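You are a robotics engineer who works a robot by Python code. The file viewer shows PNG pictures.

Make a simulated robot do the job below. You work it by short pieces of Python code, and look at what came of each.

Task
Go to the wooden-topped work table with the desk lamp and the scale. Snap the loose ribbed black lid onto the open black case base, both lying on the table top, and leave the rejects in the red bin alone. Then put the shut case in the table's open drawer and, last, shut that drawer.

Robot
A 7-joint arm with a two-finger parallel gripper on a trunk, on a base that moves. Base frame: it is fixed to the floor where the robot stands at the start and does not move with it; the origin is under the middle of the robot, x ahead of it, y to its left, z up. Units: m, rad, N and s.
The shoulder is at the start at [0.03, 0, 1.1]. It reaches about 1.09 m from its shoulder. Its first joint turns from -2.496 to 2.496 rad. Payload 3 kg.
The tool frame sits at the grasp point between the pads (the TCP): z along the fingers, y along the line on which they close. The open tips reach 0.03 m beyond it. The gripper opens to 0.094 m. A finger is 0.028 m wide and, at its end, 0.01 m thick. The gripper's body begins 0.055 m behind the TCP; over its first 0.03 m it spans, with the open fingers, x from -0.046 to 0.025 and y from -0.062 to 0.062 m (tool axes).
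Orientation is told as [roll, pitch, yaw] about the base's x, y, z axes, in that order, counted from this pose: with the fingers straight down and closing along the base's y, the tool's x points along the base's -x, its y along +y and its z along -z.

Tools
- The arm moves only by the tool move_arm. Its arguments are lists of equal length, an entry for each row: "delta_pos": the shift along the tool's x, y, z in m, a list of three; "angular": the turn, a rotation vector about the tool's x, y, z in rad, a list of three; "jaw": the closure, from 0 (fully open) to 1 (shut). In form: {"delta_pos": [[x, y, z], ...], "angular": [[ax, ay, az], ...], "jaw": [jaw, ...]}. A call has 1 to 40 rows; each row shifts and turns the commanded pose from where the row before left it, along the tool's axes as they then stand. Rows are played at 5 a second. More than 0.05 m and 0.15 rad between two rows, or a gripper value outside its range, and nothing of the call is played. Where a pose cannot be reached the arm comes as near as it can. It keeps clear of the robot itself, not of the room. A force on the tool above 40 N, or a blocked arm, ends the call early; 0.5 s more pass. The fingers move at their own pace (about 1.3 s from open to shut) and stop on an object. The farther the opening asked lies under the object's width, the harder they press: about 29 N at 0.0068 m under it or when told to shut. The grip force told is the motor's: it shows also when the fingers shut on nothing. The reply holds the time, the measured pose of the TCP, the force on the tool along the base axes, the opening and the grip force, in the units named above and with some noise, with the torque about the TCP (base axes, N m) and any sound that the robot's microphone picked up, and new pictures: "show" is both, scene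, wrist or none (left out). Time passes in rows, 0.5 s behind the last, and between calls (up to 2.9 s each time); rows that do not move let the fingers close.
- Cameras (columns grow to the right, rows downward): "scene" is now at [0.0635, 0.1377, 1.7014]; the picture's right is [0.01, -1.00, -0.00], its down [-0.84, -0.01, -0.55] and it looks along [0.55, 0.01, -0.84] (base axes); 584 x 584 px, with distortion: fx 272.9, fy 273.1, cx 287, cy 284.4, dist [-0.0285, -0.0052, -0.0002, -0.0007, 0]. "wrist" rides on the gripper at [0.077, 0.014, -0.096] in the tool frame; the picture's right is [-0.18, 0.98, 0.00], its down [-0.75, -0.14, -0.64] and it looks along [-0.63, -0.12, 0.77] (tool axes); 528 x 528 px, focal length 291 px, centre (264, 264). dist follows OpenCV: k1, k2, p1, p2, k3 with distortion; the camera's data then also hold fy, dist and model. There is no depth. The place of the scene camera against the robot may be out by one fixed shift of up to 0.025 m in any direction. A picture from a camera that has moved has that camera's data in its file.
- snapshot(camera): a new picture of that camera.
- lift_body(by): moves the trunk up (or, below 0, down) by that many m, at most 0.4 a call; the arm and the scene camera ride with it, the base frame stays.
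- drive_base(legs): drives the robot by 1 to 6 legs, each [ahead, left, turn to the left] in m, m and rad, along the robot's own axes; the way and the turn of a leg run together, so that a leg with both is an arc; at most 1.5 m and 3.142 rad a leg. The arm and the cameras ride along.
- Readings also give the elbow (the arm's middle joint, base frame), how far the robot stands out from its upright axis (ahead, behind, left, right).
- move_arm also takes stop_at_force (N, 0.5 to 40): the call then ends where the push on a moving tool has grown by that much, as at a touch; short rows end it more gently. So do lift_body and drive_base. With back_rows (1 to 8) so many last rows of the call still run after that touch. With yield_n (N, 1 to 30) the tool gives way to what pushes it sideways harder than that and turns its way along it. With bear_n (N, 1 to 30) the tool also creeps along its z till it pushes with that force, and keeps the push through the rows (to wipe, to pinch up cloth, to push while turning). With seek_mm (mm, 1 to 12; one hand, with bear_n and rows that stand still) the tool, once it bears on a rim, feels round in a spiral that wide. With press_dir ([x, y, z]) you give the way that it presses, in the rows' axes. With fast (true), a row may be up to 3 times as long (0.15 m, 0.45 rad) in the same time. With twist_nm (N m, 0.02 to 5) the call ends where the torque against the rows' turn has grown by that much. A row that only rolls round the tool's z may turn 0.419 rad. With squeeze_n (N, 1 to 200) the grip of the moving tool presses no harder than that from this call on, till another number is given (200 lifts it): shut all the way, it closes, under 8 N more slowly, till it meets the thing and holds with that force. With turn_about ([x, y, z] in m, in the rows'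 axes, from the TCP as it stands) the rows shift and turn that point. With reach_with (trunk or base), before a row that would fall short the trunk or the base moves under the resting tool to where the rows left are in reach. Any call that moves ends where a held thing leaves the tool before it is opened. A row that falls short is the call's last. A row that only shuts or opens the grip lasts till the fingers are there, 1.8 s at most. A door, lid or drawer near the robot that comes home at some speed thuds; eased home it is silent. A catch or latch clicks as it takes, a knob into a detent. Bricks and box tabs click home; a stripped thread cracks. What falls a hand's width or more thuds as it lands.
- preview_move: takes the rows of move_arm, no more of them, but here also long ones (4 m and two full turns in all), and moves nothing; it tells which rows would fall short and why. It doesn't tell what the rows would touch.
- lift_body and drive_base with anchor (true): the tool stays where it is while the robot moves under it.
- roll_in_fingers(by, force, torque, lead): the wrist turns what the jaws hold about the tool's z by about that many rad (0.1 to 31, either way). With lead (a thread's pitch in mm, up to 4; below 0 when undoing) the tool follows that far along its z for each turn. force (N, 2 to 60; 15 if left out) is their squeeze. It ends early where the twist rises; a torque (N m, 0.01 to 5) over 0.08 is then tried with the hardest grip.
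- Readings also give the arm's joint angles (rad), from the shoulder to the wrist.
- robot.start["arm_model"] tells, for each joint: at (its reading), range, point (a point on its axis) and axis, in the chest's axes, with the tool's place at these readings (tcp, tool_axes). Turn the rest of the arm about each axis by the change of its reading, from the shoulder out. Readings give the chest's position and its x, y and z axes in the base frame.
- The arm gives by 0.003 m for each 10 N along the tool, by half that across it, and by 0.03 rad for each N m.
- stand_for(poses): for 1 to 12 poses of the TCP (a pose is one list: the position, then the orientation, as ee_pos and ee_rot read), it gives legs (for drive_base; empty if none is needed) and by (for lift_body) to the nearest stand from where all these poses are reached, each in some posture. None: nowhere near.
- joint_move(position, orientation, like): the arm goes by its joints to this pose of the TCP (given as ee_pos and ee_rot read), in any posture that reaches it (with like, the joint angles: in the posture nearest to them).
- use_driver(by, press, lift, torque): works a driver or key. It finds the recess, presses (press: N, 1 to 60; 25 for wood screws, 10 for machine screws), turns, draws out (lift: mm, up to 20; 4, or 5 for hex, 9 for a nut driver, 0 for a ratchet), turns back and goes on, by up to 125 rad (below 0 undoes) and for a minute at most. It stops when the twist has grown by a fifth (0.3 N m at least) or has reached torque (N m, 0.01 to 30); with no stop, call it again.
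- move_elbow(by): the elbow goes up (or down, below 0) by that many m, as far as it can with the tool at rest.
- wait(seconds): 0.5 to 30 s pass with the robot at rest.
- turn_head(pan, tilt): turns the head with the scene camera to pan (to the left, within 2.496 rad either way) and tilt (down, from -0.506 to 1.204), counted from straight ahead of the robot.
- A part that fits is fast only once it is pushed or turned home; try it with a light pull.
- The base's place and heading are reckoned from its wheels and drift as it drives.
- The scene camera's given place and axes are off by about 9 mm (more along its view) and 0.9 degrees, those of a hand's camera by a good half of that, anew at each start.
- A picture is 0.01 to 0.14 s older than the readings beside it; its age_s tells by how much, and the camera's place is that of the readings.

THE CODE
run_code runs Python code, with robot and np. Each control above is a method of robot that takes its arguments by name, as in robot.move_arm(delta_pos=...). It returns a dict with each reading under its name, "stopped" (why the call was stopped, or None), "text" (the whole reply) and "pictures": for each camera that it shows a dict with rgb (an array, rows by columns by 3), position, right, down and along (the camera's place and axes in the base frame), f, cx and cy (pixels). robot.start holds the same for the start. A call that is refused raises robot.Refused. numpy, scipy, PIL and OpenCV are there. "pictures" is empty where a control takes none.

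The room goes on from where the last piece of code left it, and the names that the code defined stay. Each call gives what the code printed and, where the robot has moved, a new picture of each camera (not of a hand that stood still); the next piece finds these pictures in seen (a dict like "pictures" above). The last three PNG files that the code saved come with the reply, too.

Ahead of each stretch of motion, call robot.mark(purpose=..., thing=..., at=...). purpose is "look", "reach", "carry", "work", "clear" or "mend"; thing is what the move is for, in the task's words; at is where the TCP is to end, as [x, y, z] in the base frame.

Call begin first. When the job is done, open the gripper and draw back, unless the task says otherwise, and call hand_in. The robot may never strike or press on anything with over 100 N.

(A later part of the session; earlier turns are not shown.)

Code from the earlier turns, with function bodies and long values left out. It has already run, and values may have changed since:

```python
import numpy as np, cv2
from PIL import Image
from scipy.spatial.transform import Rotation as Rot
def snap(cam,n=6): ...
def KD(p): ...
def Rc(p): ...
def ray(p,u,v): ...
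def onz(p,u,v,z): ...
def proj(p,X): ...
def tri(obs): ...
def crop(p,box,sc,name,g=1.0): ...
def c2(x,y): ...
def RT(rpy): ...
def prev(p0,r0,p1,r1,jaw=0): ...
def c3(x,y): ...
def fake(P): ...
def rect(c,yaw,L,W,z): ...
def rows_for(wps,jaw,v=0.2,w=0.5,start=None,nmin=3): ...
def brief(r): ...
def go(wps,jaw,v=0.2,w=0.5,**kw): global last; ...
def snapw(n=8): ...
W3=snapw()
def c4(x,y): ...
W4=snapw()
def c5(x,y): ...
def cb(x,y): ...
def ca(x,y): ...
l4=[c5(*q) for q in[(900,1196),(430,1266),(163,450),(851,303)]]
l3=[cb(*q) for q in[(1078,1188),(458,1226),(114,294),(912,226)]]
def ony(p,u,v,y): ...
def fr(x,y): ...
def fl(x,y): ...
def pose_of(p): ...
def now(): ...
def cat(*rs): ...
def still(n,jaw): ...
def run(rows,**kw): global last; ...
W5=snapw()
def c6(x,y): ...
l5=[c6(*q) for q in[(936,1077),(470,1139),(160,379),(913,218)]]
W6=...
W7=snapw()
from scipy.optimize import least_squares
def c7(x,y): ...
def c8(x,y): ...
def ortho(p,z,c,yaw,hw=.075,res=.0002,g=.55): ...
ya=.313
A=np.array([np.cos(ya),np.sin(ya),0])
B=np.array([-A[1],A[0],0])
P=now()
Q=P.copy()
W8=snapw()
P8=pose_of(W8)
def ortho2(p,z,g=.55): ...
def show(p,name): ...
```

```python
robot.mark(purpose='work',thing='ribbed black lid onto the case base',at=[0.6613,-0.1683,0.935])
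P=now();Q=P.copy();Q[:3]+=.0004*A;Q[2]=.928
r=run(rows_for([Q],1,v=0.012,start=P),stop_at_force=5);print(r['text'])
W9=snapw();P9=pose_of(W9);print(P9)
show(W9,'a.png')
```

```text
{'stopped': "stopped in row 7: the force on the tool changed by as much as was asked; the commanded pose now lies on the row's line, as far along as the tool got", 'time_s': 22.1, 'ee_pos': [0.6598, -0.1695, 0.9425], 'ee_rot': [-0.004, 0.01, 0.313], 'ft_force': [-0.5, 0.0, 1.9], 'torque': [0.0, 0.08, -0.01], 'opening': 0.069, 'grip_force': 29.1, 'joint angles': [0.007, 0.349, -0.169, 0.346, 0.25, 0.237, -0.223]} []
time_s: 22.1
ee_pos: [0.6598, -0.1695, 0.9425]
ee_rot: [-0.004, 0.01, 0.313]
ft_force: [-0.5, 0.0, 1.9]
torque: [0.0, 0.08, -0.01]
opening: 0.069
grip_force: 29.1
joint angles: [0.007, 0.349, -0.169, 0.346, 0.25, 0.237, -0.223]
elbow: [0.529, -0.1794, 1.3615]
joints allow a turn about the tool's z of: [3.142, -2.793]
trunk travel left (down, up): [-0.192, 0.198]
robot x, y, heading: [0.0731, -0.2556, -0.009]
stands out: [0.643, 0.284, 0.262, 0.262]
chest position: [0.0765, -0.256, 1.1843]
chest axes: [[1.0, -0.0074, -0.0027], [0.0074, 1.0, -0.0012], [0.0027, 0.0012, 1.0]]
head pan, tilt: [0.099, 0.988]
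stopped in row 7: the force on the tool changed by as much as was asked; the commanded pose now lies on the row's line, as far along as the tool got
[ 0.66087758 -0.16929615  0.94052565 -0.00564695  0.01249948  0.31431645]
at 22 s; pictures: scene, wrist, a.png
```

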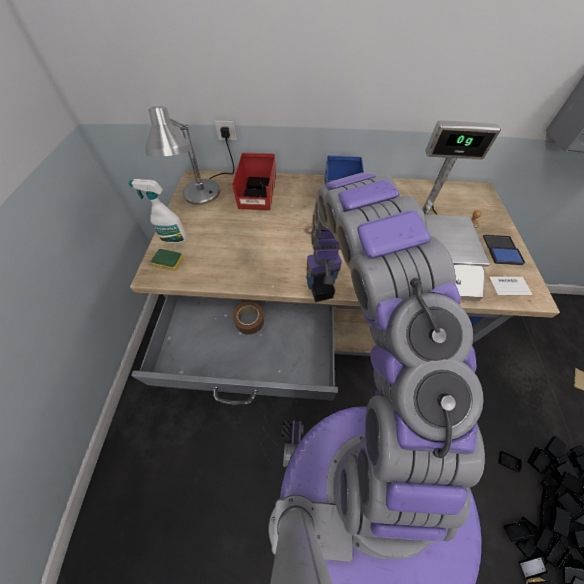

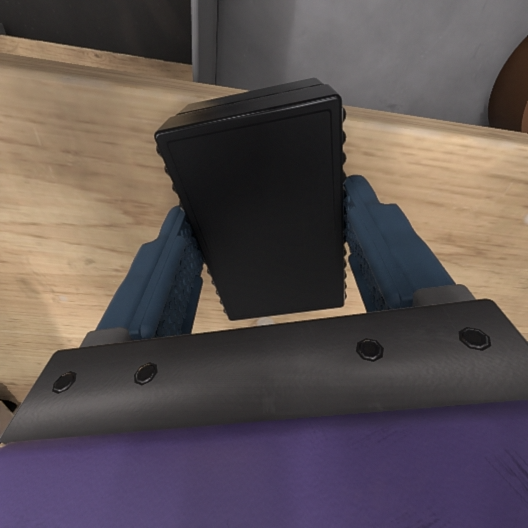

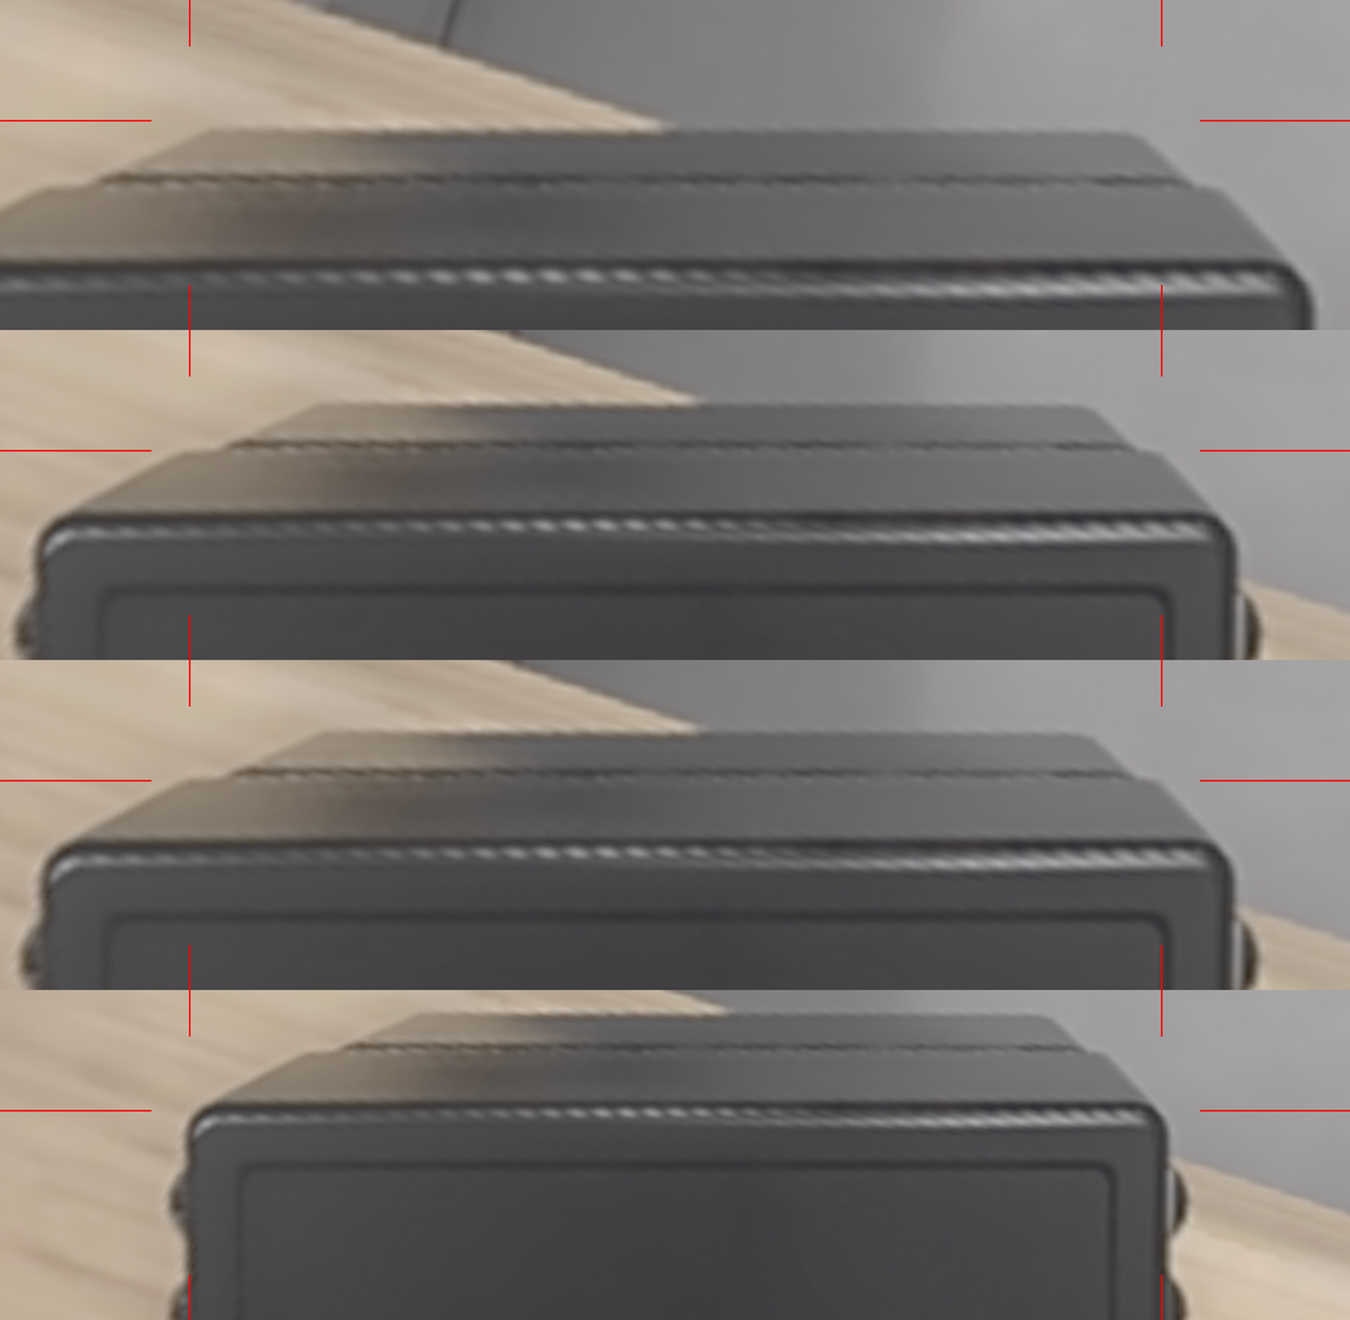

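```python
r=run(still(6,1),bear_n=10);print(r['text'])
W10=snapw();P10=pose_of(W10);print(P10)
show(W10,'a.png')
```

```text
{'stopped': None, 'time_s': 23.4, 'ee_pos': [0.6595, -0.1714, 0.9418], 'ee_rot': [-0.002, 0.011, 0.311], 'ft_force': [-0.3, 0.9, 8.1], 'torque': [-0.23, 0.35, -0.04], 'opening': 0.069, 'grip_force': 28.6, 'joint angles': [0.009, 0.349, -0.168, 0.346, 0.248, 0.237, -0.227]} []
time_s: 23.4
ee_pos: [0.6595, -0.1714, 0.9418]
ee_rot: [-0.002, 0.011, 0.311]
ft_force: [-0.3, 0.9, 8.1]
mean force: [0.13, 0.87, 7.27]
torque: [-0.23, 0.35, -0.04]
opening: 0.069
grip_force: 28.6
joint angles: [0.009, 0.349, -0.168, 0.346, 0.248, 0.237, -0.227]
elbow: [0.5301, -0.1803, 1.3636]
joints allow a turn about the tool's z of: [3.142, -2.793]
trunk travel left (down, up): [-0.192, 0.198]
robot x, y, heading: [0.0731, -0.2556, -0.009]
stands out: [0.643, 0.284, 0.262, 0.262]
chest position: [0.0763, -0.2557, 1.1847]
chest axes: [[1.0, -0.0074, -0.0021], [0.0074, 1.0, -0.0014], [0.0021, 0.0014, 1.0]]
head pan, tilt: [0.099, 0.988]
[ 0.6598923  -0.16892183  0.94185473 -0.00203519  0.01143189  0.31187434]
at 23 s; pictures: scene, wrist, a.png
```

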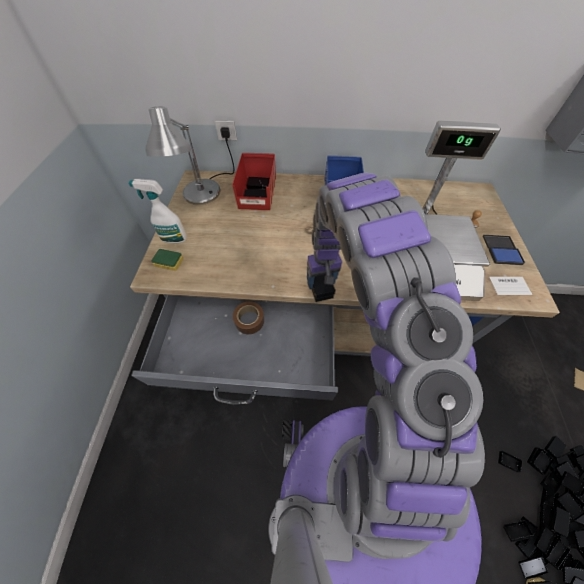

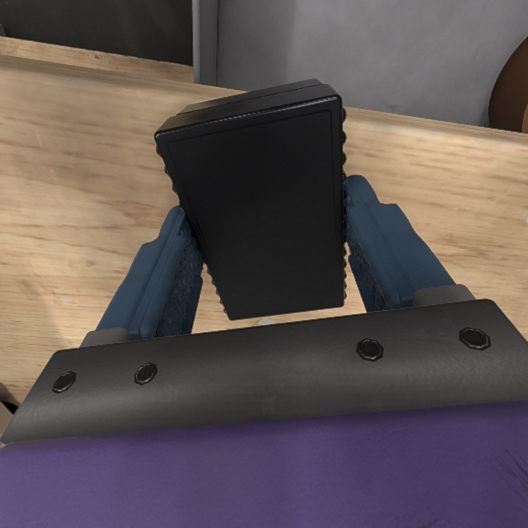

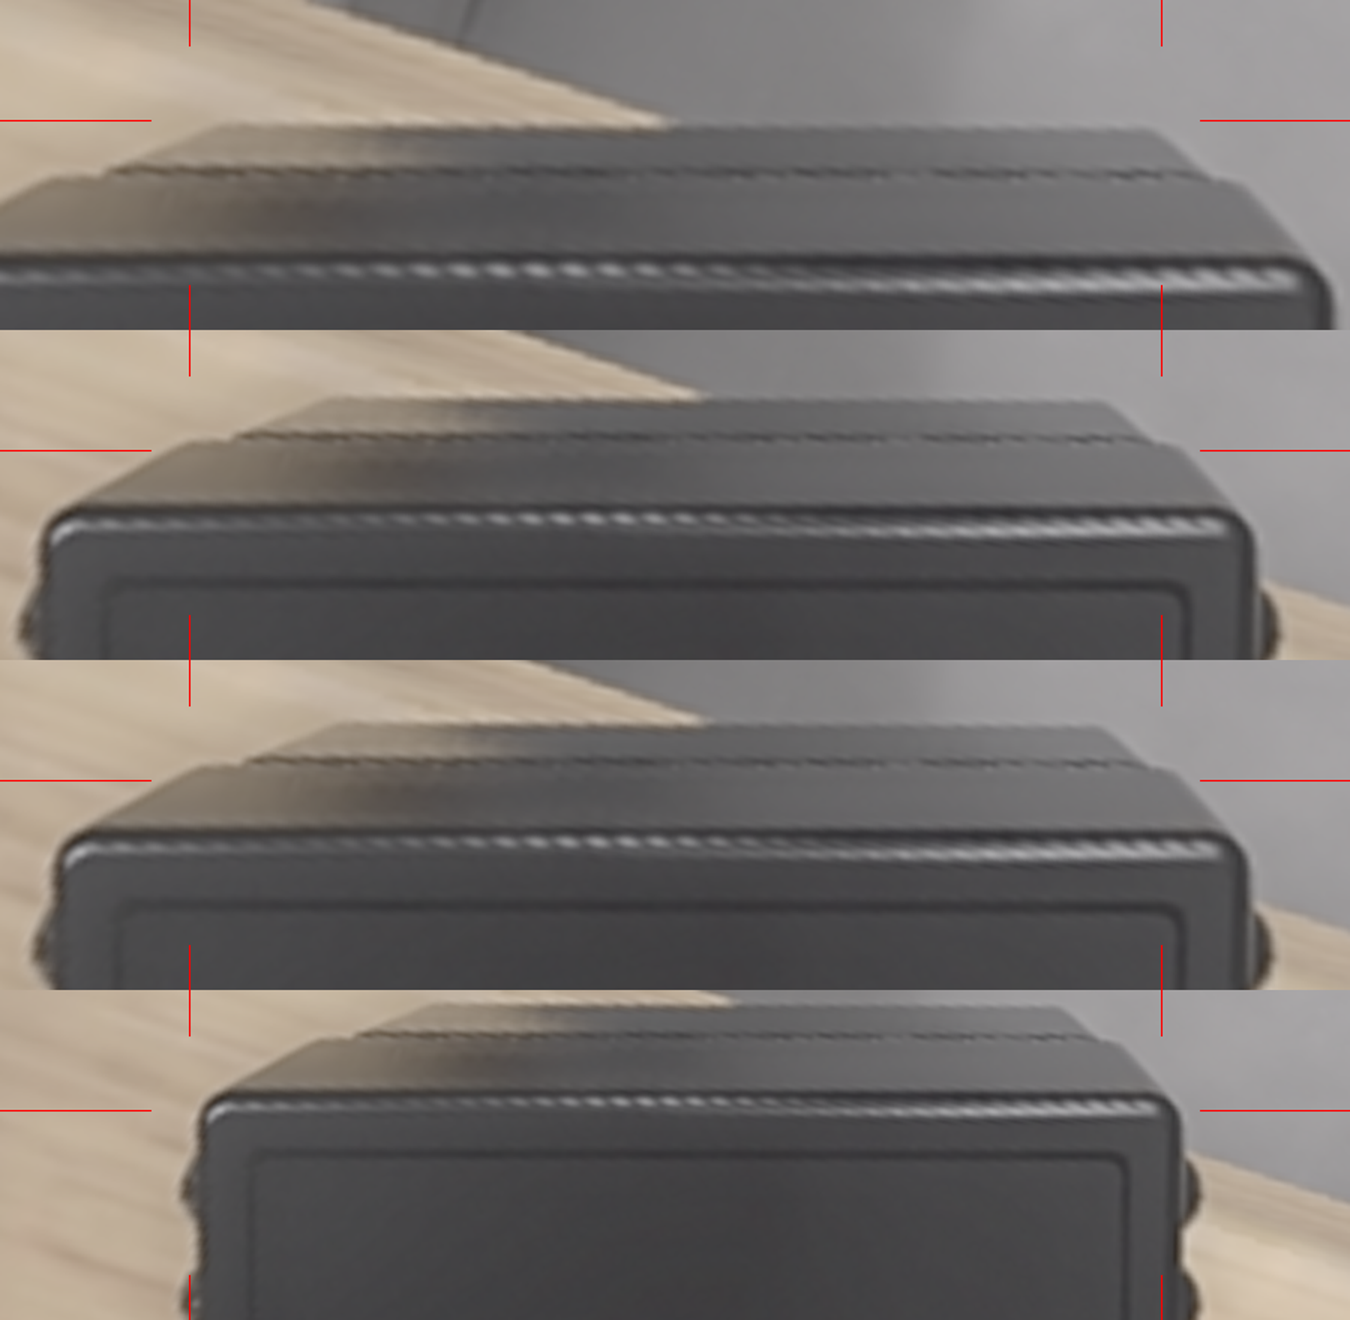

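```python
V=[W3,W4,W5,W6,W7,W8,W9,W10]
res=.0004;xs=np.arange(.60,.95,res);ys=np.arange(-.41,.10,res)
YY,XX=np.meshgrid(ys,xs)
def pj(pos,R,X):
    c=(X-pos)@R;return c[...,:2]/c[...,2:]*291.3+264
def tab(p,pos,R,zt):
    f=p['rgbf'].astype(np.float32);m=((f[...,0]>f[...,2]*1.2)&(f[...,0]>95)).astype(np.uint8)
    m=cv2.morphologyEx(m,cv2.MORPH_CLOSE,np.ones((5,5)));m=cv2.erode(m,np.ones((7,7)))
    g=np.log(f.mean(2)+1)
    uv=pj(pos,R,np.dstack([XX,YY,np.full_like(XX,zt)])).astype(np.float32)
    G=cv2.remap(g,uv[...,0],uv[...,1],cv2.INTER_CUBIC);M=cv2.remap(m,uv[...,0],uv[...,1],cv2.INTER_NEAREST).astype(np.float32)*(XX>.622)
    M=M.astype(np.float32)
    bl=lambda s:cv2.GaussianBlur(G*M,(0,0),s)/(cv2.GaussianBlur(M,(0,0),s)+1e-6)
    return (bl(1.5)-bl(6))*M,M
def orthn(R):
    U,_,Vt=np.linalg.svd(R);return U@Vt
C0=[(np.array(p['position']),orthn(Rc(p))) for p in V];C=list(C0);zt=.879
def match(C,zt,sr):
    TT=[tab(p,*c,zt) for p,c in zip(V,C)];out=[];hw=20
    for i in range(len(V)):
      for j in range(i+1,len(V)):
        for a in range(hw+sr,len(xs)-hw-sr,22):
          for b in range(hw+sr,len(ys)-hw-sr,22):
            sl=np.s_[a-hw:a+hw+1,b-hw:b+hw+1]
            if TT[i][1][a,b]<1 or TT[j][1][a,b]<1 or TT[i][1][sl].mean()<.97 or TT[j][1][sl].mean()<.97: continue
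            n=cv2.matchTemplate(TT[j][0][a-hw-sr:a+hw+sr+1,b-hw-sr:b+hw+sr+1],TT[i][0][sl],cv2.TM_CCOEFF_NORMED)
            u,v=np.unravel_index(n.argmax(),n.shape)
            if n.max()<.75 or min(u,v)==0 or max(u,v)==2*sr: continue
            g=np.array([n[u+1,v]-n[u-1,v],n[u,v+1]-n[u,v-1]])/2;x=(n[u+1,v+1]+n[u-1,v-1]-n[u+1,v-1]-n[u-1,v+1])/4
            H=np.array([[n[u+1,v]+n[u-1,v]-2*n[u,v],x],[x,n[u,v+1]+n[u,v-1]-2*n[u,v]]]);d=-np.linalg.solve(H,g)
            if abs(d).max()>1.2: continue
            X=np.array([xs[a],ys[b],zt]);Y=X+np.r_[(np.array([u,v])-sr+d)*res,0]
            out.append([i,j,*pj(*C[i],X),*pj(*C[j],Y)])
    return np.array(out)
def cams(x):
    dR=Rot.from_rotvec(x[1:4]).as_matrix();dt=x[4:7]
    return [(c[0]+c[1]@dt+x[7+6*k:10+6*k],Rot.from_rotvec(x[10+6*k:13+6*k]).as_matrix()@c[1]@dR) for k,c in enumerate(C0)]
def rtex(x,Mm):
    Cc=cams(x);Pp=np.array([c[0] for c in Cc]);RR=np.array([c[1] for c in Cc]);i=Mm[:,0].astype(int);j=Mm[:,1].astype(int)
    d=np.einsum('nij,nj->ni',RR[i],np.c_[(Mm[:,2:4]-264)/291.3,np.ones(len(i))]);X=Pp[i]+d*((x[0]-Pp[i,2])/d[:,2])[:,None]
    c=np.einsum('nij,ni->nj',RR[j],X-Pp[j]);return (c[:,:2]/c[:,2:]*291.3+264-Mm[:,4:6]).ravel()
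def prior(x): return np.r_[x[1:4]/.006,x[4:7]/.003,(x[7:7+6*len(V)].reshape(-1,6)/[.0007,.0007,.0009,.002,.002,.002]).ravel()]
x=np.zeros(7+6*len(V));x[0]=zt
for sr in(10,4):
    Mm=match(C,zt,sr)
    for it in range(3):
        e=np.linalg.norm(rtex(x,Mm).reshape(-1,2),axis=1);w=np.repeat(1/np.sqrt(1+(e/(np.median(e)*1.5))**2),2)
        x=least_squares(lambda x:np.r_[w*rtex(x,Mm)/.6,prior(x)],x,x_scale=1e-3).x
    C=cams(x);zt=x[0];print(len(Mm),np.median(abs(rtex(x,Mm))),x[:7].round(4))
print(x[7:].reshape(-1,6).round(4))
import collections;print(collections.Counter(map(tuple,Mm[:,:2].astype(int).tolist())))
```

```text
2564 0.04976913611071154 [ 8.804e-01  4.400e-03  5.900e-03 -3.500e-03 -3.100e-03  3.000e-04
  1.000e-04]
2506 0.0386311112594484 [ 8.805e-01  3.800e-03  6.100e-03 -2.900e-03 -3.100e-03  2.000e-04
  1.000e-04]
[[ 0.0002  0.0004  0.0001 -0.0004  0.0005 -0.0005]
 [-0.0002 -0.0001  0.0012  0.0004  0.      0.0015]
 [ 0.0001  0.0005 -0.0008  0.0008 -0.0001 -0.0002]
 [-0.0006 -0.0008 -0.0008 -0.      0.0002 -0.0003]
 [ 0.0002  0.0005 -0.0004 -0.0002  0.      0.0013]
 [-0.0001 -0.0001  0.0001 -0.0006 -0.0009 -0.0017]
 [-0.0002  0.0004  0.0012  0.0012 -0.0006 -0.0001]
 [ 0.0006 -0.0009 -0.0006 -0.0007  0.001   0.0007]]
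Counter({(4, 5): 247, (6, 7): 221, (5, 6): 219, (5, 7): 219, (4, 6): 217, (4, 7): 215, (0, 1): 205, (0, 3): 97, (2, 3): 90, (0, 2): 84, (1, 3): 82, (1, 2): 81, (0, 4): 80, (0, 5): 69, (0, 6): 67, (0, 7): 64, (1, 4): 59, (1, 5): 40, (1, 6): 33, (1, 7): 31, (2, 4): 15, (3, 4): 15, (2, 5): 11, (3, 5): 10, (2, 6): 9, (2, 7): 9, (3, 6): 9, (3, 7): 8})
at 23 s; pictures: none, as the robot has not moved
```

```python
from scipy.ndimage import map_coordinates, gaussian_filter1d
VV=[]
for p,c in zip(V,C):
    q=dict(p);q['position']=c[0];q['right'],q['down'],q['along']=c[1].T;VV.append(q)
def edge(p,c,yaw,axis,t0,z,s0,s1,sign,hw=.002,pct=None):
    a=np.array([np.cos(yaw),np.sin(yaw),0]);b=np.array([-a[1],a[0],0]);e,o=(a,b) if axis=='a' else (b,a)
    t=np.arange(t0-hw,t0+hw,.00002);ss=np.linspace(s0,s1,120);c=np.r_[c,z]
    X=c+t[:,None,None]*e+ss[None,:,None]*o;uv=pj(p['position'],Rc(p),X)
    I=map_coordinates(p['rgbf'].mean(2),[uv[...,1],uv[...,0]],order=3)
    G=gaussian_filter1d(I,5,axis=0,order=1)*sign
    tt=t[G.mean(1).argmax()] if pct is None else np.percentile(t[G.argmax(0)],pct)
    cam=((p['position']-c)@e,p['position'][2]);return tt,z,(tt-cam[0])/(z-cam[1])
def isect(L):
    A_=np.array([[1,-m] for t,z,m in L]);b_=np.array([t-m*z for t,z,m in L]);s_=np.linalg.lstsq(A_,b_,rcond=None)[0];return s_.round(5),((A_@s_-b_)*1000).round(2),np.round(L,4).tolist()
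cl=[.749,-.300];yl=-.0086
Image.fromarray(np.hstack([ortho(VV[k],.904,cl,yl,res=.0003) for k in(0,1,2)])).save('a.png')
cbs=[.661,-.168]
Image.fromarray(np.hstack([ortho(VV[k],.907,cbs,ya,res=.0003) for k in(0,1,4)])).save('b.png')
X=[]
for a,b,c in zip(l3,l4,l5):
    x_,e=tri([(VV[0],*a),(VV[1],*b),(VV[2],*c)]);X.append(x_);print(x_.round(4),np.round(e,4))
X=np.array(X);d=X[0]+X[1]-X[2]-X[3];print(X.mean(0),[round(np.linalg.norm(X[i]-X[(i+1)%4]),4) for i in range(4)],np.arctan2(d[1],d[0]))
print('bot near +y',tri([(VV[0],*ca(738,90)),(VV[4],*c7(1125,170))]))
print('bot near -y',tri([(VV[0],*ca(90,415)),(VV[4],*c7(355,336))]))
print('top near +y',tri([(VV[0],*ca(858,76)),(VV[4],*c7(1188,222))]))
print('base corner',tri([(VV[0],*ca(395,1404)),(VV[1],*c8(610,835))]))
```

```text
[ 0.8003 -0.2692  0.9014] [0.0001 0.0002 0.0002]
[ 0.8006 -0.3353  0.9014] [0.0005 0.0001 0.0004]
[ 0.6942 -0.3343  0.9035] [0.0001 0.0001 0.0001]
[ 0.6946 -0.2693  0.9012] [0.0002 0.     0.0002]
[ 0.7474405  -0.30203346  0.90186844] [np.float64(0.0661), np.float64(0.1064), np.float64(0.0651), np.float64(0.1056)] -0.004636847451983096
bot near +y (array([ 0.59913872, -0.15621142,  0.8803419 ]), [np.float64(1.2604966458881389e-05), np.float64(1.2604966458888333e-05)])
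bot near -y (array([ 0.61874833, -0.21561292,  0.87875243]), [np.float64(2.5220836374831482e-05), np.float64(2.522083637487482e-05)])
top near +y (array([ 0.59901367, -0.15490031,  0.90730622]), [np.float64(0.00010377679221393093), np.float64(0.00010377679221390024)])
base corner (array([ 0.71444512, -0.1845507 ,  0.90769107]), [np.float64(9.596489753476871e-06), np.float64(9.596489753542721e-06)])
at 23 s; pictures: a.png, b.png
```

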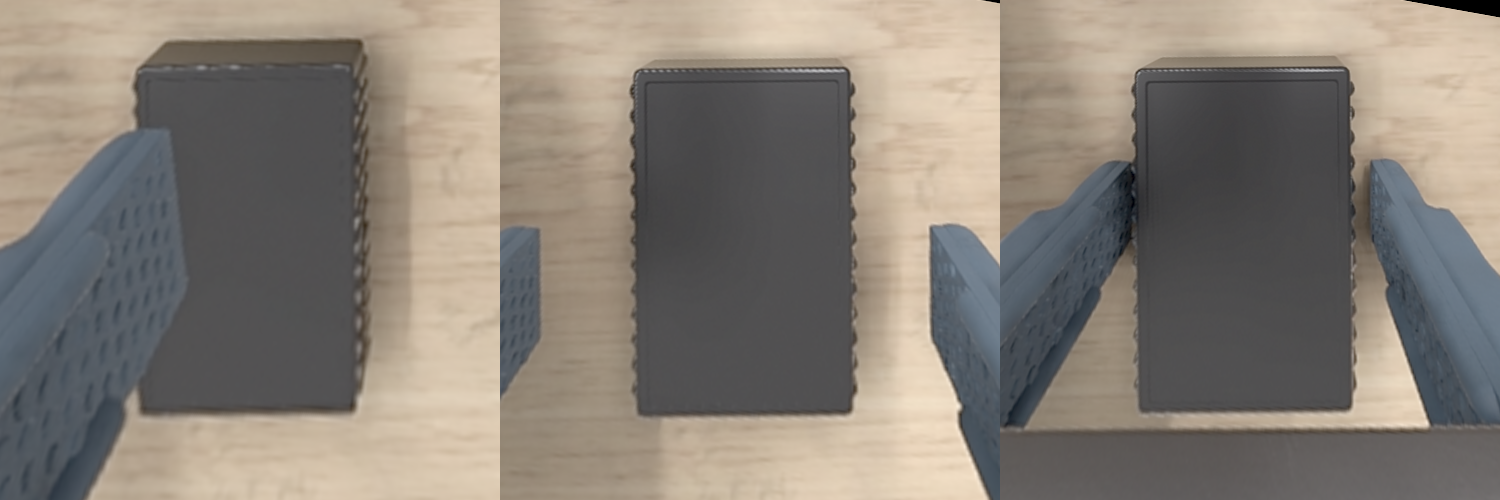

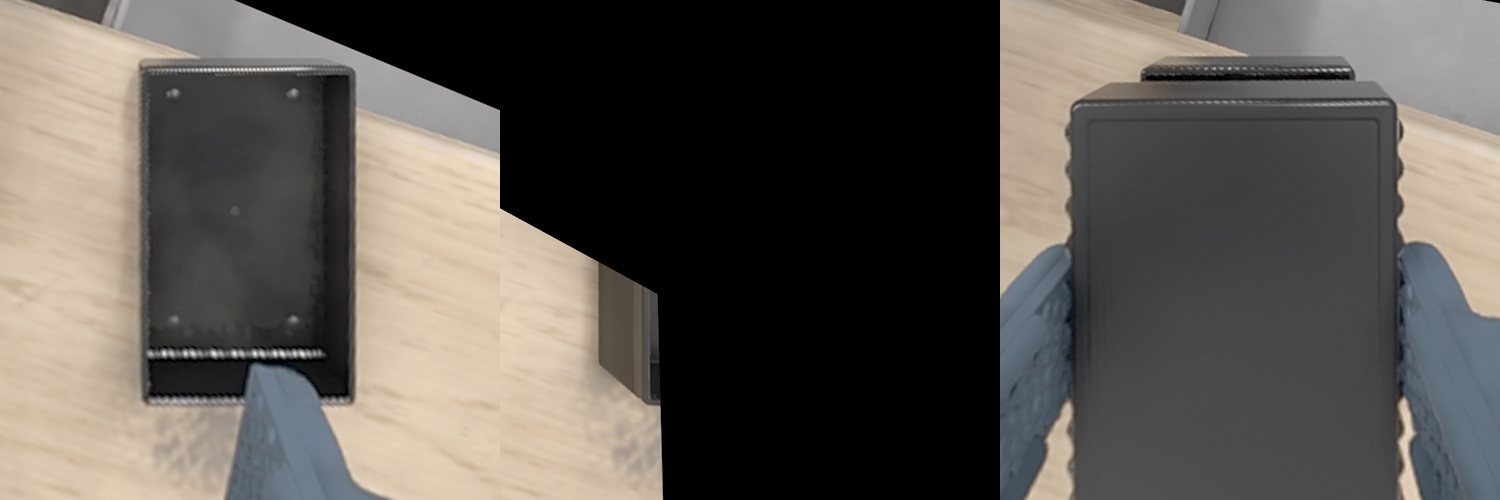

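```python
cl=[.7474,-.3020];yl=-.005
print('lid far top',*isect([edge(VV[k],cl,yl,'a',.053,.902,-.025,.025,1) for k in(0,1,2)]))
print('lid near bot',*isect([edge(VV[k],cl,yl,'a',-.0535,.8805,-.025,.025,-1,hw=.0015) for k in(0,1,2)]))
print('lid +b top',*isect([edge(VV[k],cl,yl,'b',.033,.902,-.045,.02,1,pct=25) for k in(1,2)]))
print('lid -b top',*isect([edge(VV[k],cl,yl,'b',-.033,.902,-.05,-.025,-1,pct=75) for k in(1,2)]))
print('lid ribs',edge(VV[1],cl,yl,'b',.033,.902,-.045,.02,1,pct=95),edge(VV[1],cl,yl,'b',-.033,.902,-.045,.02,-1,pct=5))
cbs=[.6567,-.1697]
print('base near bot',*isect([edge(VV[k],cbs,ya,'a',-.051,.8805,-.025,.0,-1,hw=.0013) for k in(0,4,5,6,7)]))
print('base far top',edge(VV[0],cbs,ya,'a',.051,.9075,-.028,-.005,1),edge(VV[0],cbs,ya,'a',.051,.9075,.024,.029,1),edge(VV[1],cbs,ya,'a',.051,.9075,-.0295,-.0275,1))
print('base +b top',edge(VV[0],cbs,ya,'b',.032,.9075,-.03,-.01,1),edge(VV[0],cbs,ya,'b',.032,.9075,.025,.045,1),edge(VV[4],cbs,ya,'b',.032,.9075,-.0485,-.047,1))
print('base -b bot',edge(VV[0],cbs,ya,'b',-.032,.8805,-.045,-.025,-1),edge(VV[0],cbs,ya,'b',-.032,.8805,.025,.045,-1),edge(VV[1],cbs,ya,'b',-.032,.8805,.025,.045,-1))
print('base -b top',edge(VV[4],cbs,ya,'b',-.032,.9075,-.0485,-.047,-1))
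# lid pose now, carried over from the grasp view
e3=[edge(VV[3],cl,yl,'a',.053,.902,-.025,.025,1),edge(VV[3],cl,yl,'a',-.0535,.8805,-.025,.025,-1,hw=.0015),edge(VV[3],cl,yl,'b',.033,.902,-.05,-.028,1,pct=25),edge(VV[3],cl,yl,'b',-.033,.902,-.05,-.028,-1,pct=75)];print(np.round(e3,4))
al=np.array([np.cos(yl),np.sin(yl),0]);bl=np.array([-al[1],al[0],0])
Lc=np.array([np.r_[cl,.8805]+e3[i][0]*al+e3[j][0]*bl for i in(0,1) for j in(2,3)]);Lcam=(Lc-C[3][0])@C[3][1]
for k in(4,5,6,7):
    Y=Lcam@C[k][1].T+C[k][0]-np.r_[cbs,0];print(k,(np.c_[Y@A,Y@B,Y[:,2]]).round(4).tolist())
    zz=Y[:,2];print('   seen',edge(VV[k],cbs,ya,'a',(Y@A)[0],zz[:2].mean()+.0215,-.025,.025,1)[0],edge(VV[k],cbs,ya,'a',(Y@A)[2],zz[2:].mean()+.0205,-.025,.025,-1,hw=.001)[0])
```

```text
lid far top [0.05414 0.9007 ] [ 0.04 -0.04 -0.01] [[0.0529, 0.902, -0.9078], [0.0531, 0.902, -0.8457], [0.0526, 0.902, -1.179]]
lid near bot [-0.05282  0.88169] [-0.   -0.01  0.01] [[-0.0523, 0.8805, -0.3978], [-0.0526, 0.8805, -0.1412], [-0.0526, 0.8805, -0.1707]]
lid +b top [0.0332  0.89907] [-0. -0.] [[0.0328, 0.902, -0.1435], [0.0326, 0.902, -0.1964]]
lid -b top [-0.03401  0.90044] [-0.  0.] [[-0.0336, 0.902, 0.2862], [-0.0334, 0.902, 0.4145]]
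lid ribs (np.float64(0.03418099999999987), 0.902, np.float64(-0.1526063631691827)) (np.float64(-0.03458100000000002), 0.902, np.float64(0.292814772299616))
base near bot [-0.04964  0.87338] [ 0.05 -0.1  -0.19 -0.12  0.36] [[-0.0504, 0.8805, -0.0992], [-0.0504, 0.8805, -0.1231], [-0.0504, 0.8805, -0.1355], [-0.0505, 0.8805, -0.1371], [-0.051, 0.8805, -0.1377]]
base far top (np.float64(0.04917999999999999), 0.9075, np.float64(-0.5690442936243196)) (np.float64(0.05107999999999991), 0.9075, np.float64(-0.5777739434557007)) (np.float64(0.050959999999999915), 0.9075, np.float64(-0.5082997428512879))
base +b top (np.float64(0.031779999999999926), 0.9075, np.float64(-0.3316263724024269)) (np.float64(0.03175999999999993), 0.9075, np.float64(-0.33153448135157026)) (np.float64(0.03173999999999993), 0.9075, np.float64(-0.11979813867353081))
base -b bot (np.float64(-0.0316600000000001), 0.8805, np.float64(-0.035717143222343546)) (np.float64(-0.031760000000000094), 0.8805, np.float64(-0.035308394446678805)) (np.float64(-0.032200000000000076), 0.8805, np.float64(-0.4962960021751769))
base -b top (np.float64(-0.03262000000000006), 0.9075, np.float64(0.2788959262036902))
[[ 0.0527  0.902  -1.1793]
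 [-0.0526  0.8805 -0.1756]
 [ 0.0336  0.902  -0.2025]
 [-0.0323  0.902   0.4048]]
4 [[0.0537, 0.034, 0.938], [0.0539, -0.0319, 0.9384], [-0.0515, 0.0338, 0.9386], [-0.0514, -0.0321, 0.9389]]
   seen 0.05394653538007499 -0.051571677136328375
5 [[0.0543, 0.0323, 0.9149], [0.0545, -0.0336, 0.9152], [-0.0509, 0.0321, 0.9156], [-0.0507, -0.0339, 0.9159]]
   seen 0.05453898020941353 -0.05093842449263886
6 [[0.0538, 0.0323, 0.9066], [0.054, -0.0336, 0.907], [-0.0514, 0.0321, 0.9082], [-0.0512, -0.0338, 0.9086]]
   seen 0.05419991192820054 -0.0512477374452373
7 [[0.0532, 0.0314, 0.906], [0.0533, -0.0345, 0.9062], [-0.052, 0.0314, 0.9077], [-0.0519, -0.0346, 0.9079]]
   seen 0.05334742749490934 -0.051818637807620783
at 23 s; pictures: none, as the robot has not moved
```

```python
def steps(ds,jaw=1):
    R=RT(now()[3:]);return dict(delta_pos=[(R.T@np.array(d)).tolist() for d in ds],angular=[[0,0,0]]*len(ds),jaw=[float(jaw)]*len(ds))
Z=np.array([0,0,1.])
sh=-.0018*A+.0007*B
r=run(steps([.002*Z,.002*Z,sh*.5,sh*.5,0*Z]))
def locate(p):
    # refine one camera pose on the table grain against the fitted views
    c0=(np.array(p['position']),orthn(Rc(p)));c0=(c0[0]+c0[1]@x[4:7],c0[1]@Rot.from_rotvec(x[1:4]).as_matrix());c=c0
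    global V
    Vs=V
    try:
        V=[W8,p]
        for sr in(8,4):
            M=match([C[5],c],zt,sr);d=np.c_[(M[:,2:4]-264)/291.3,np.ones(len(M))]@C[5][1].T;X=C[5][0]+d*((zt-C[5][0][2])/d[:,2])[:,None]
            f=lambda y:(c0[0]+y[:3],Rot.from_rotvec(y[3:]).as_matrix()@c0[1])
            y=least_squares(lambda y:(pj(*f(y),X)-M[:,4:6]).ravel(),np.zeros(6),x_scale=1e-3,loss='soft_l1',f_scale=.1).x;c=f(y)
    finally: V=Vs
    q=dict(p);q['position']=c[0];q['right'],q['down'],q['along']=c[1].T
    Y=Lcam@c[1].T+c[0]-np.r_[cbs,0];print('lid corners',(np.c_[Y@A,Y@B,Y[:,2]]).round(4).tolist())
    print('base near',edge(q,cbs,ya,'a',-.051,.8805,-.025,.0,-1,hw=.0015)[0])
    return q
def strip(p,z):
    im=ortho(p,z,cbs,ya,hw=.06,res=.0001)[40:200,100:1100].copy()
    for u in(500-310,500+310): cv2.line(im,(u,0),(u,40),(255,0,0),1)
    cv2.line(im,(0,56),(100,56),(255,0,0),1);cv2.line(im,(900,56),(1000,56),(255,0,0),1)
    return im
W11=snapw();print(pose_of(W11));q11=locate(W11)
Image.fromarray(np.vstack([strip(p,.8805) for p in(VV[4],VV[5],VV[6],VV[7],q11)])).resize((1500,1200),Image.BICUBIC).save('a.png')
```

```text
{'stopped': None, 'time_s': 24.5, 'ee_pos': [0.6591, -0.1709, 0.9432], 'ee_rot': [0.0, 0.003, 0.313], 'ft_force': [0.5, 0.4, 1.4], 'torque': [-0.07, 0.07, 0.02], 'opening': 0.069, 'grip_force': 28.8, 'joint angles': [0.0, 0.346, -0.161, 0.353, 0.255, 0.23, -0.239]} []
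[ 6.58843134e-01 -1.71363048e-01  9.42171255e-01  1.52255341e-04
  5.55975117e-03  3.14273971e-01]
lid corners [[0.052, 0.032, 0.9072], [0.052, -0.0339, 0.9072], [-0.0533, 0.0319, 0.9081], [-0.0532, -0.034, 0.9081]]
base near -0.051360000000000045
at 25 s; pictures: scene, wrist, a.png
```

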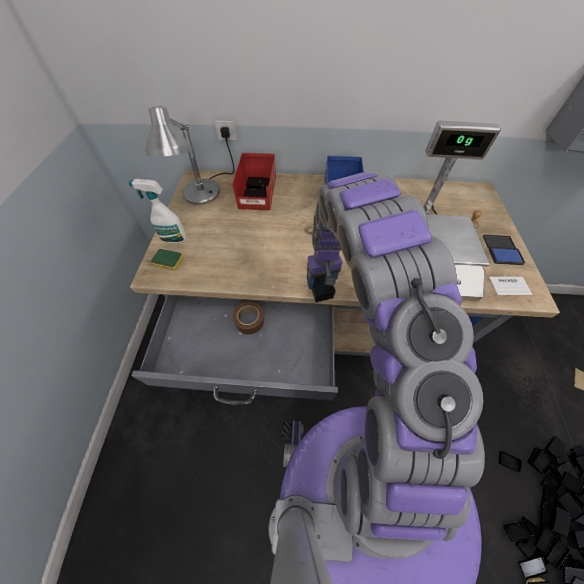

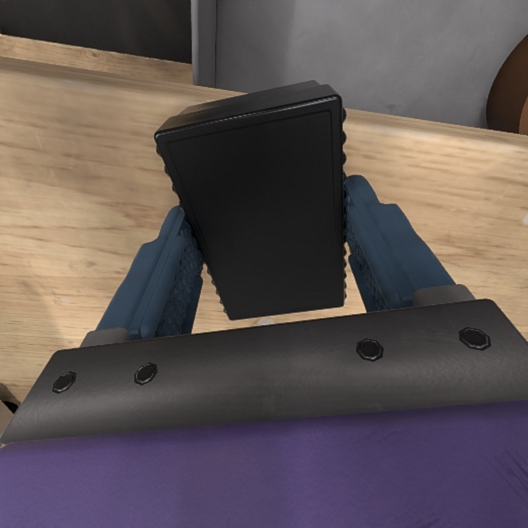

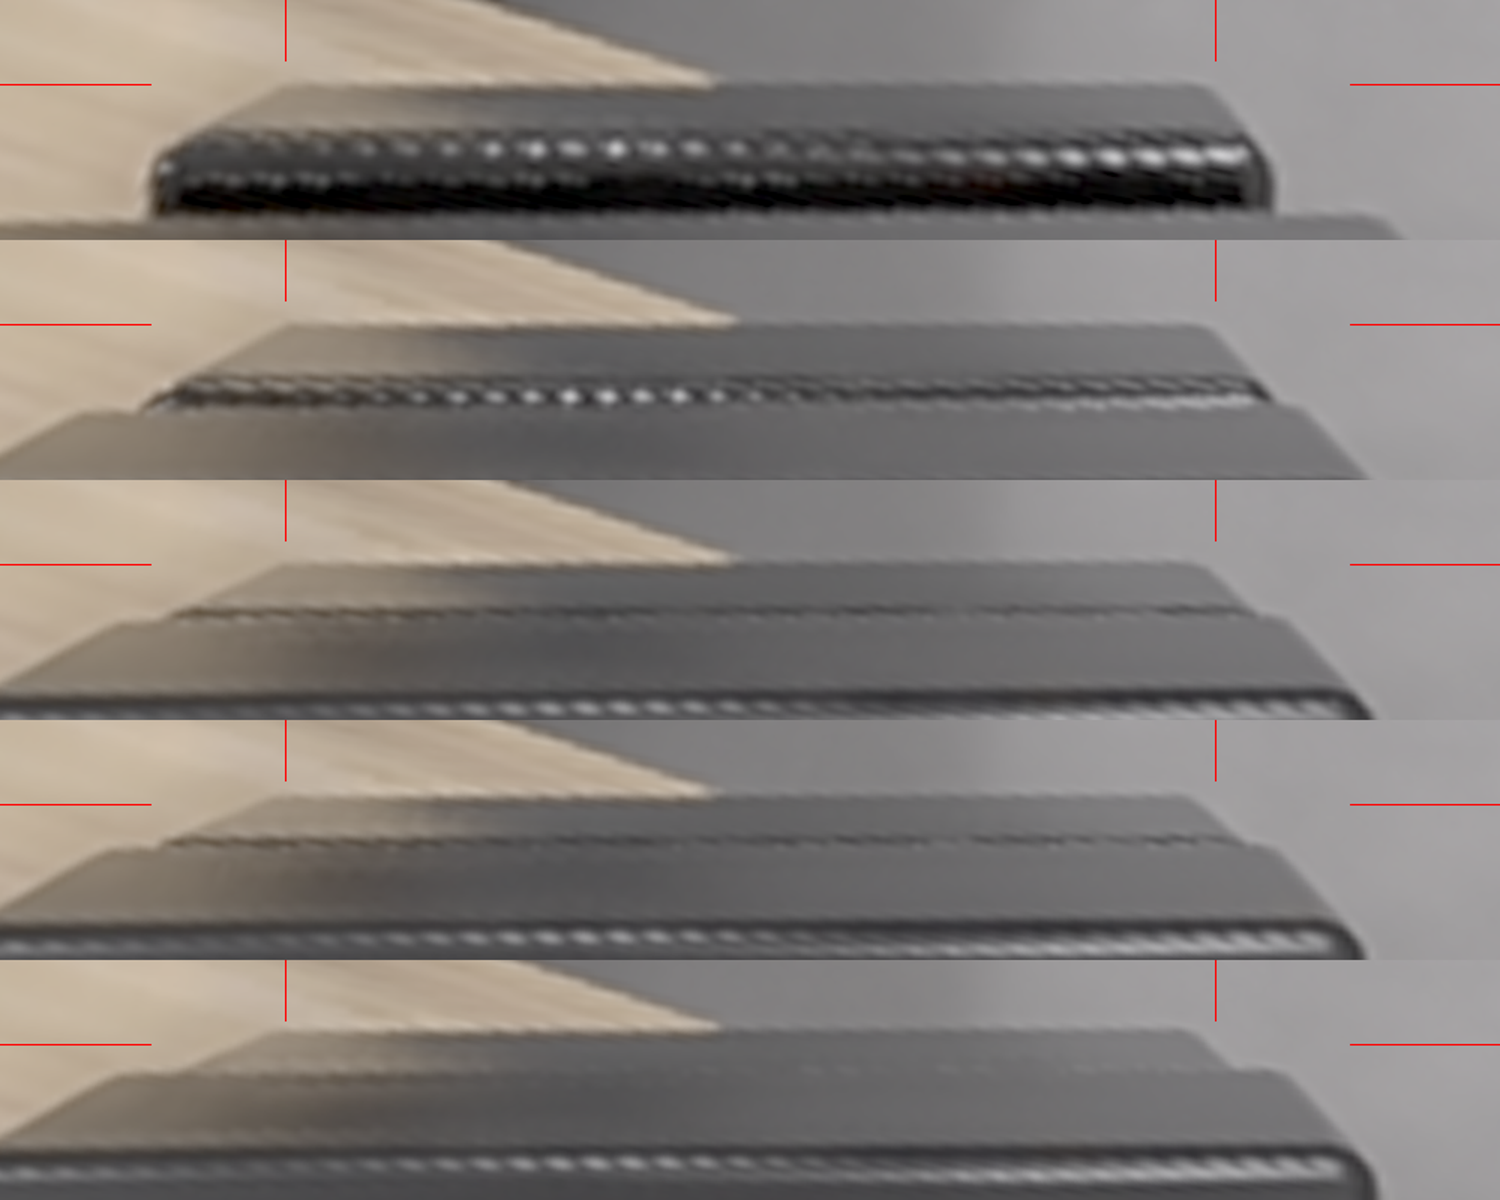

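```python
r=run(cat(steps([-.0004*A]),still(7,1)),bear_n=12);print(r['text'])
W12=snapw();print(pose_of(W12));q12=locate(W12)
Image.fromarray(np.vstack([strip(p,.8805) for p in(VV[7],q11,q12)])).resize((1500,720),Image.BICUBIC).save('a.png')
```

```text
{'stopped': None, 'time_s': 26.3, 'ee_pos': [0.6584, -0.1709, 0.9383], 'ee_rot': [-0.003, 0.013, 0.31], 'ft_force': [0.0, 1.6, 8.3], 'torque': [-0.24, 0.34, -0.04], 'opening': 0.0691, 'grip_force': 29.0, 'joint angles': [0.007, 0.351, -0.168, 0.347, 0.25, 0.234, -0.225]} []
time_s: 26.3
ee_pos: [0.6584, -0.1709, 0.9383]
ee_rot: [-0.003, 0.013, 0.31]
ft_force: [0.0, 1.6, 8.3]
mean force: [0.19, 0.82, 8.52]
torque: [-0.24, 0.34, -0.04]
opening: 0.0691
grip_force: 29.0
joint angles: [0.007, 0.351, -0.168, 0.347, 0.25, 0.234, -0.225]
elbow: [0.5298, -0.1789, 1.3619]
joints allow a turn about the tool's z of: [3.142, -2.967]
trunk travel left (down, up): [-0.192, 0.198]
robot x, y, heading: [0.0731, -0.2556, -0.009]
stands out: [0.641, 0.284, 0.262, 0.262]
chest position: [0.0752, -0.2576, 1.1838]
chest axes: [[1.0, -0.0073, -0.002], [0.0073, 1.0, -0.0012], [0.0021, 0.0012, 1.0]]
head pan, tilt: [0.099, 0.988]
[ 0.65894713 -0.17043009  0.93752923 -0.00252491  0.01317902  0.31172262]
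lid corners [[0.0511, 0.032, 0.9023], [0.0511, -0.034, 0.9026], [-0.0541, 0.0319, 0.9041], [-0.0541, -0.034, 0.9045]]
base near -0.05180000000000003
at 26 s; pictures: scene, wrist, a.png
```

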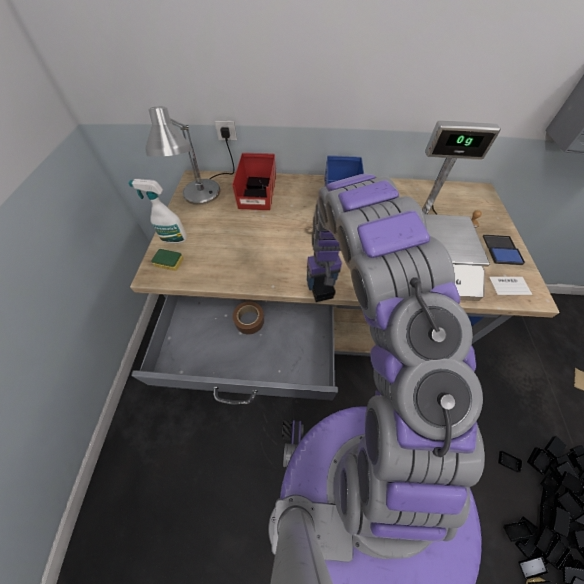

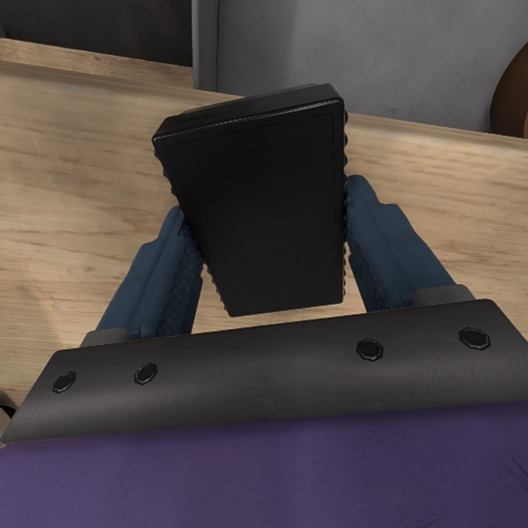

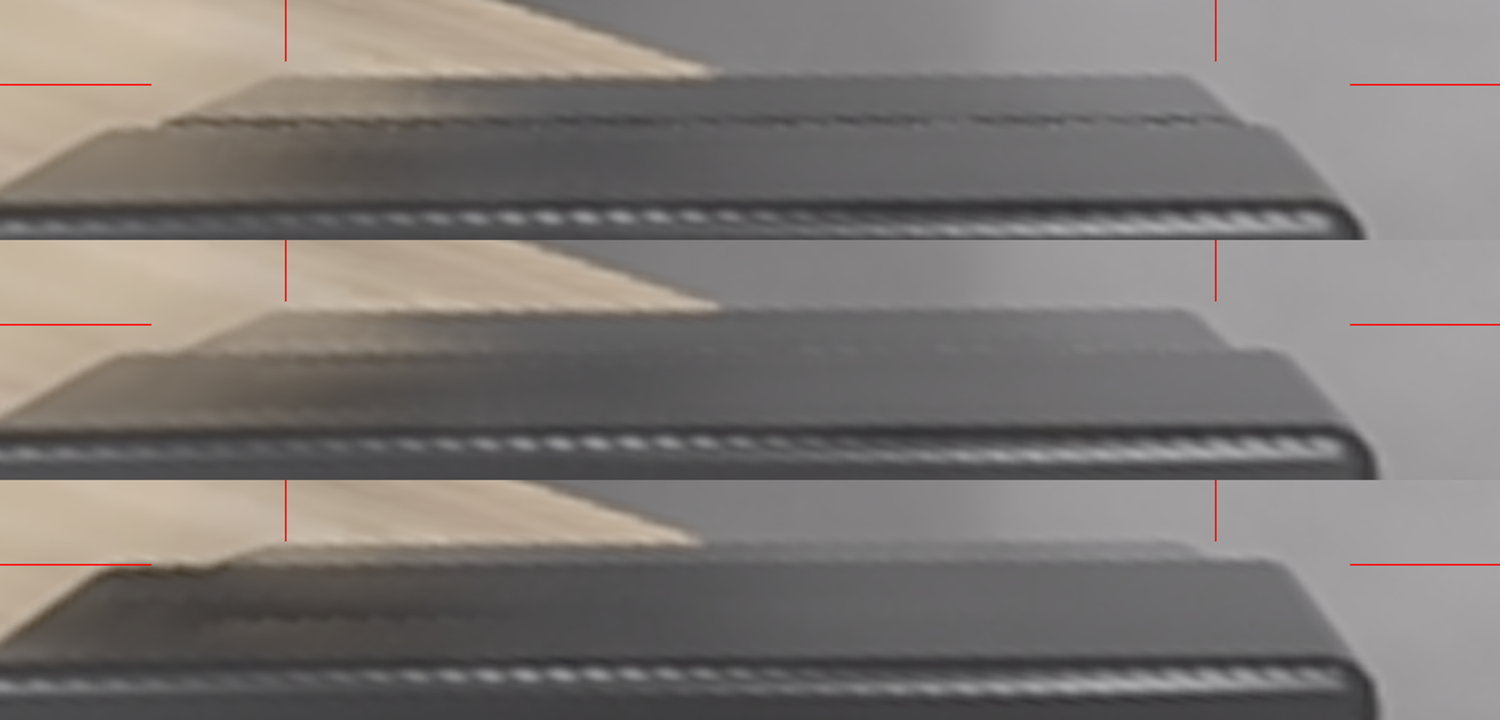

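```python
def edgepts(p,P0,P1,out,n=30,hw=4,sign=1):
    # sub-pixel edge points near the projected segment
    I=p['rgbf'].mean(2);pts=[]
    for s_ in np.linspace(0,1,n):
        X=P0+(P1-P0)*s_;u=pj(p['position'],Rc(p),X);d=pj(p['position'],Rc(p),X+(P1-P0)*.01)-u;d/=np.linalg.norm(d);nn=np.array([-d[1],d[0]])
        if nn@(pj(p['position'],Rc(p),X+out*.001)-u)<0: nn=-nn
        t=np.arange(-hw,hw,.05);U=u+t[:,None,None]*nn+np.linspace(-1,1,5)[None,:,None]*d
        g=gaussian_filter1d(map_coordinates(I,[U[...,1],U[...,0]],order=3).mean(1),4,order=1)*sign;pts.append(u+t[g.argmax()]*nn)
    return np.array(pts)
crop(W12,(110,40,440,330),4,'a.png',0.5)
crop(W11,(110,40,440,330),4,'b.png',0.5)
S12=snap('scene');crop(S12,(298,255,348,310),18,'c.png',0.5)
```

```text
at 26 s; pictures: a.png, b.png, c.png
```

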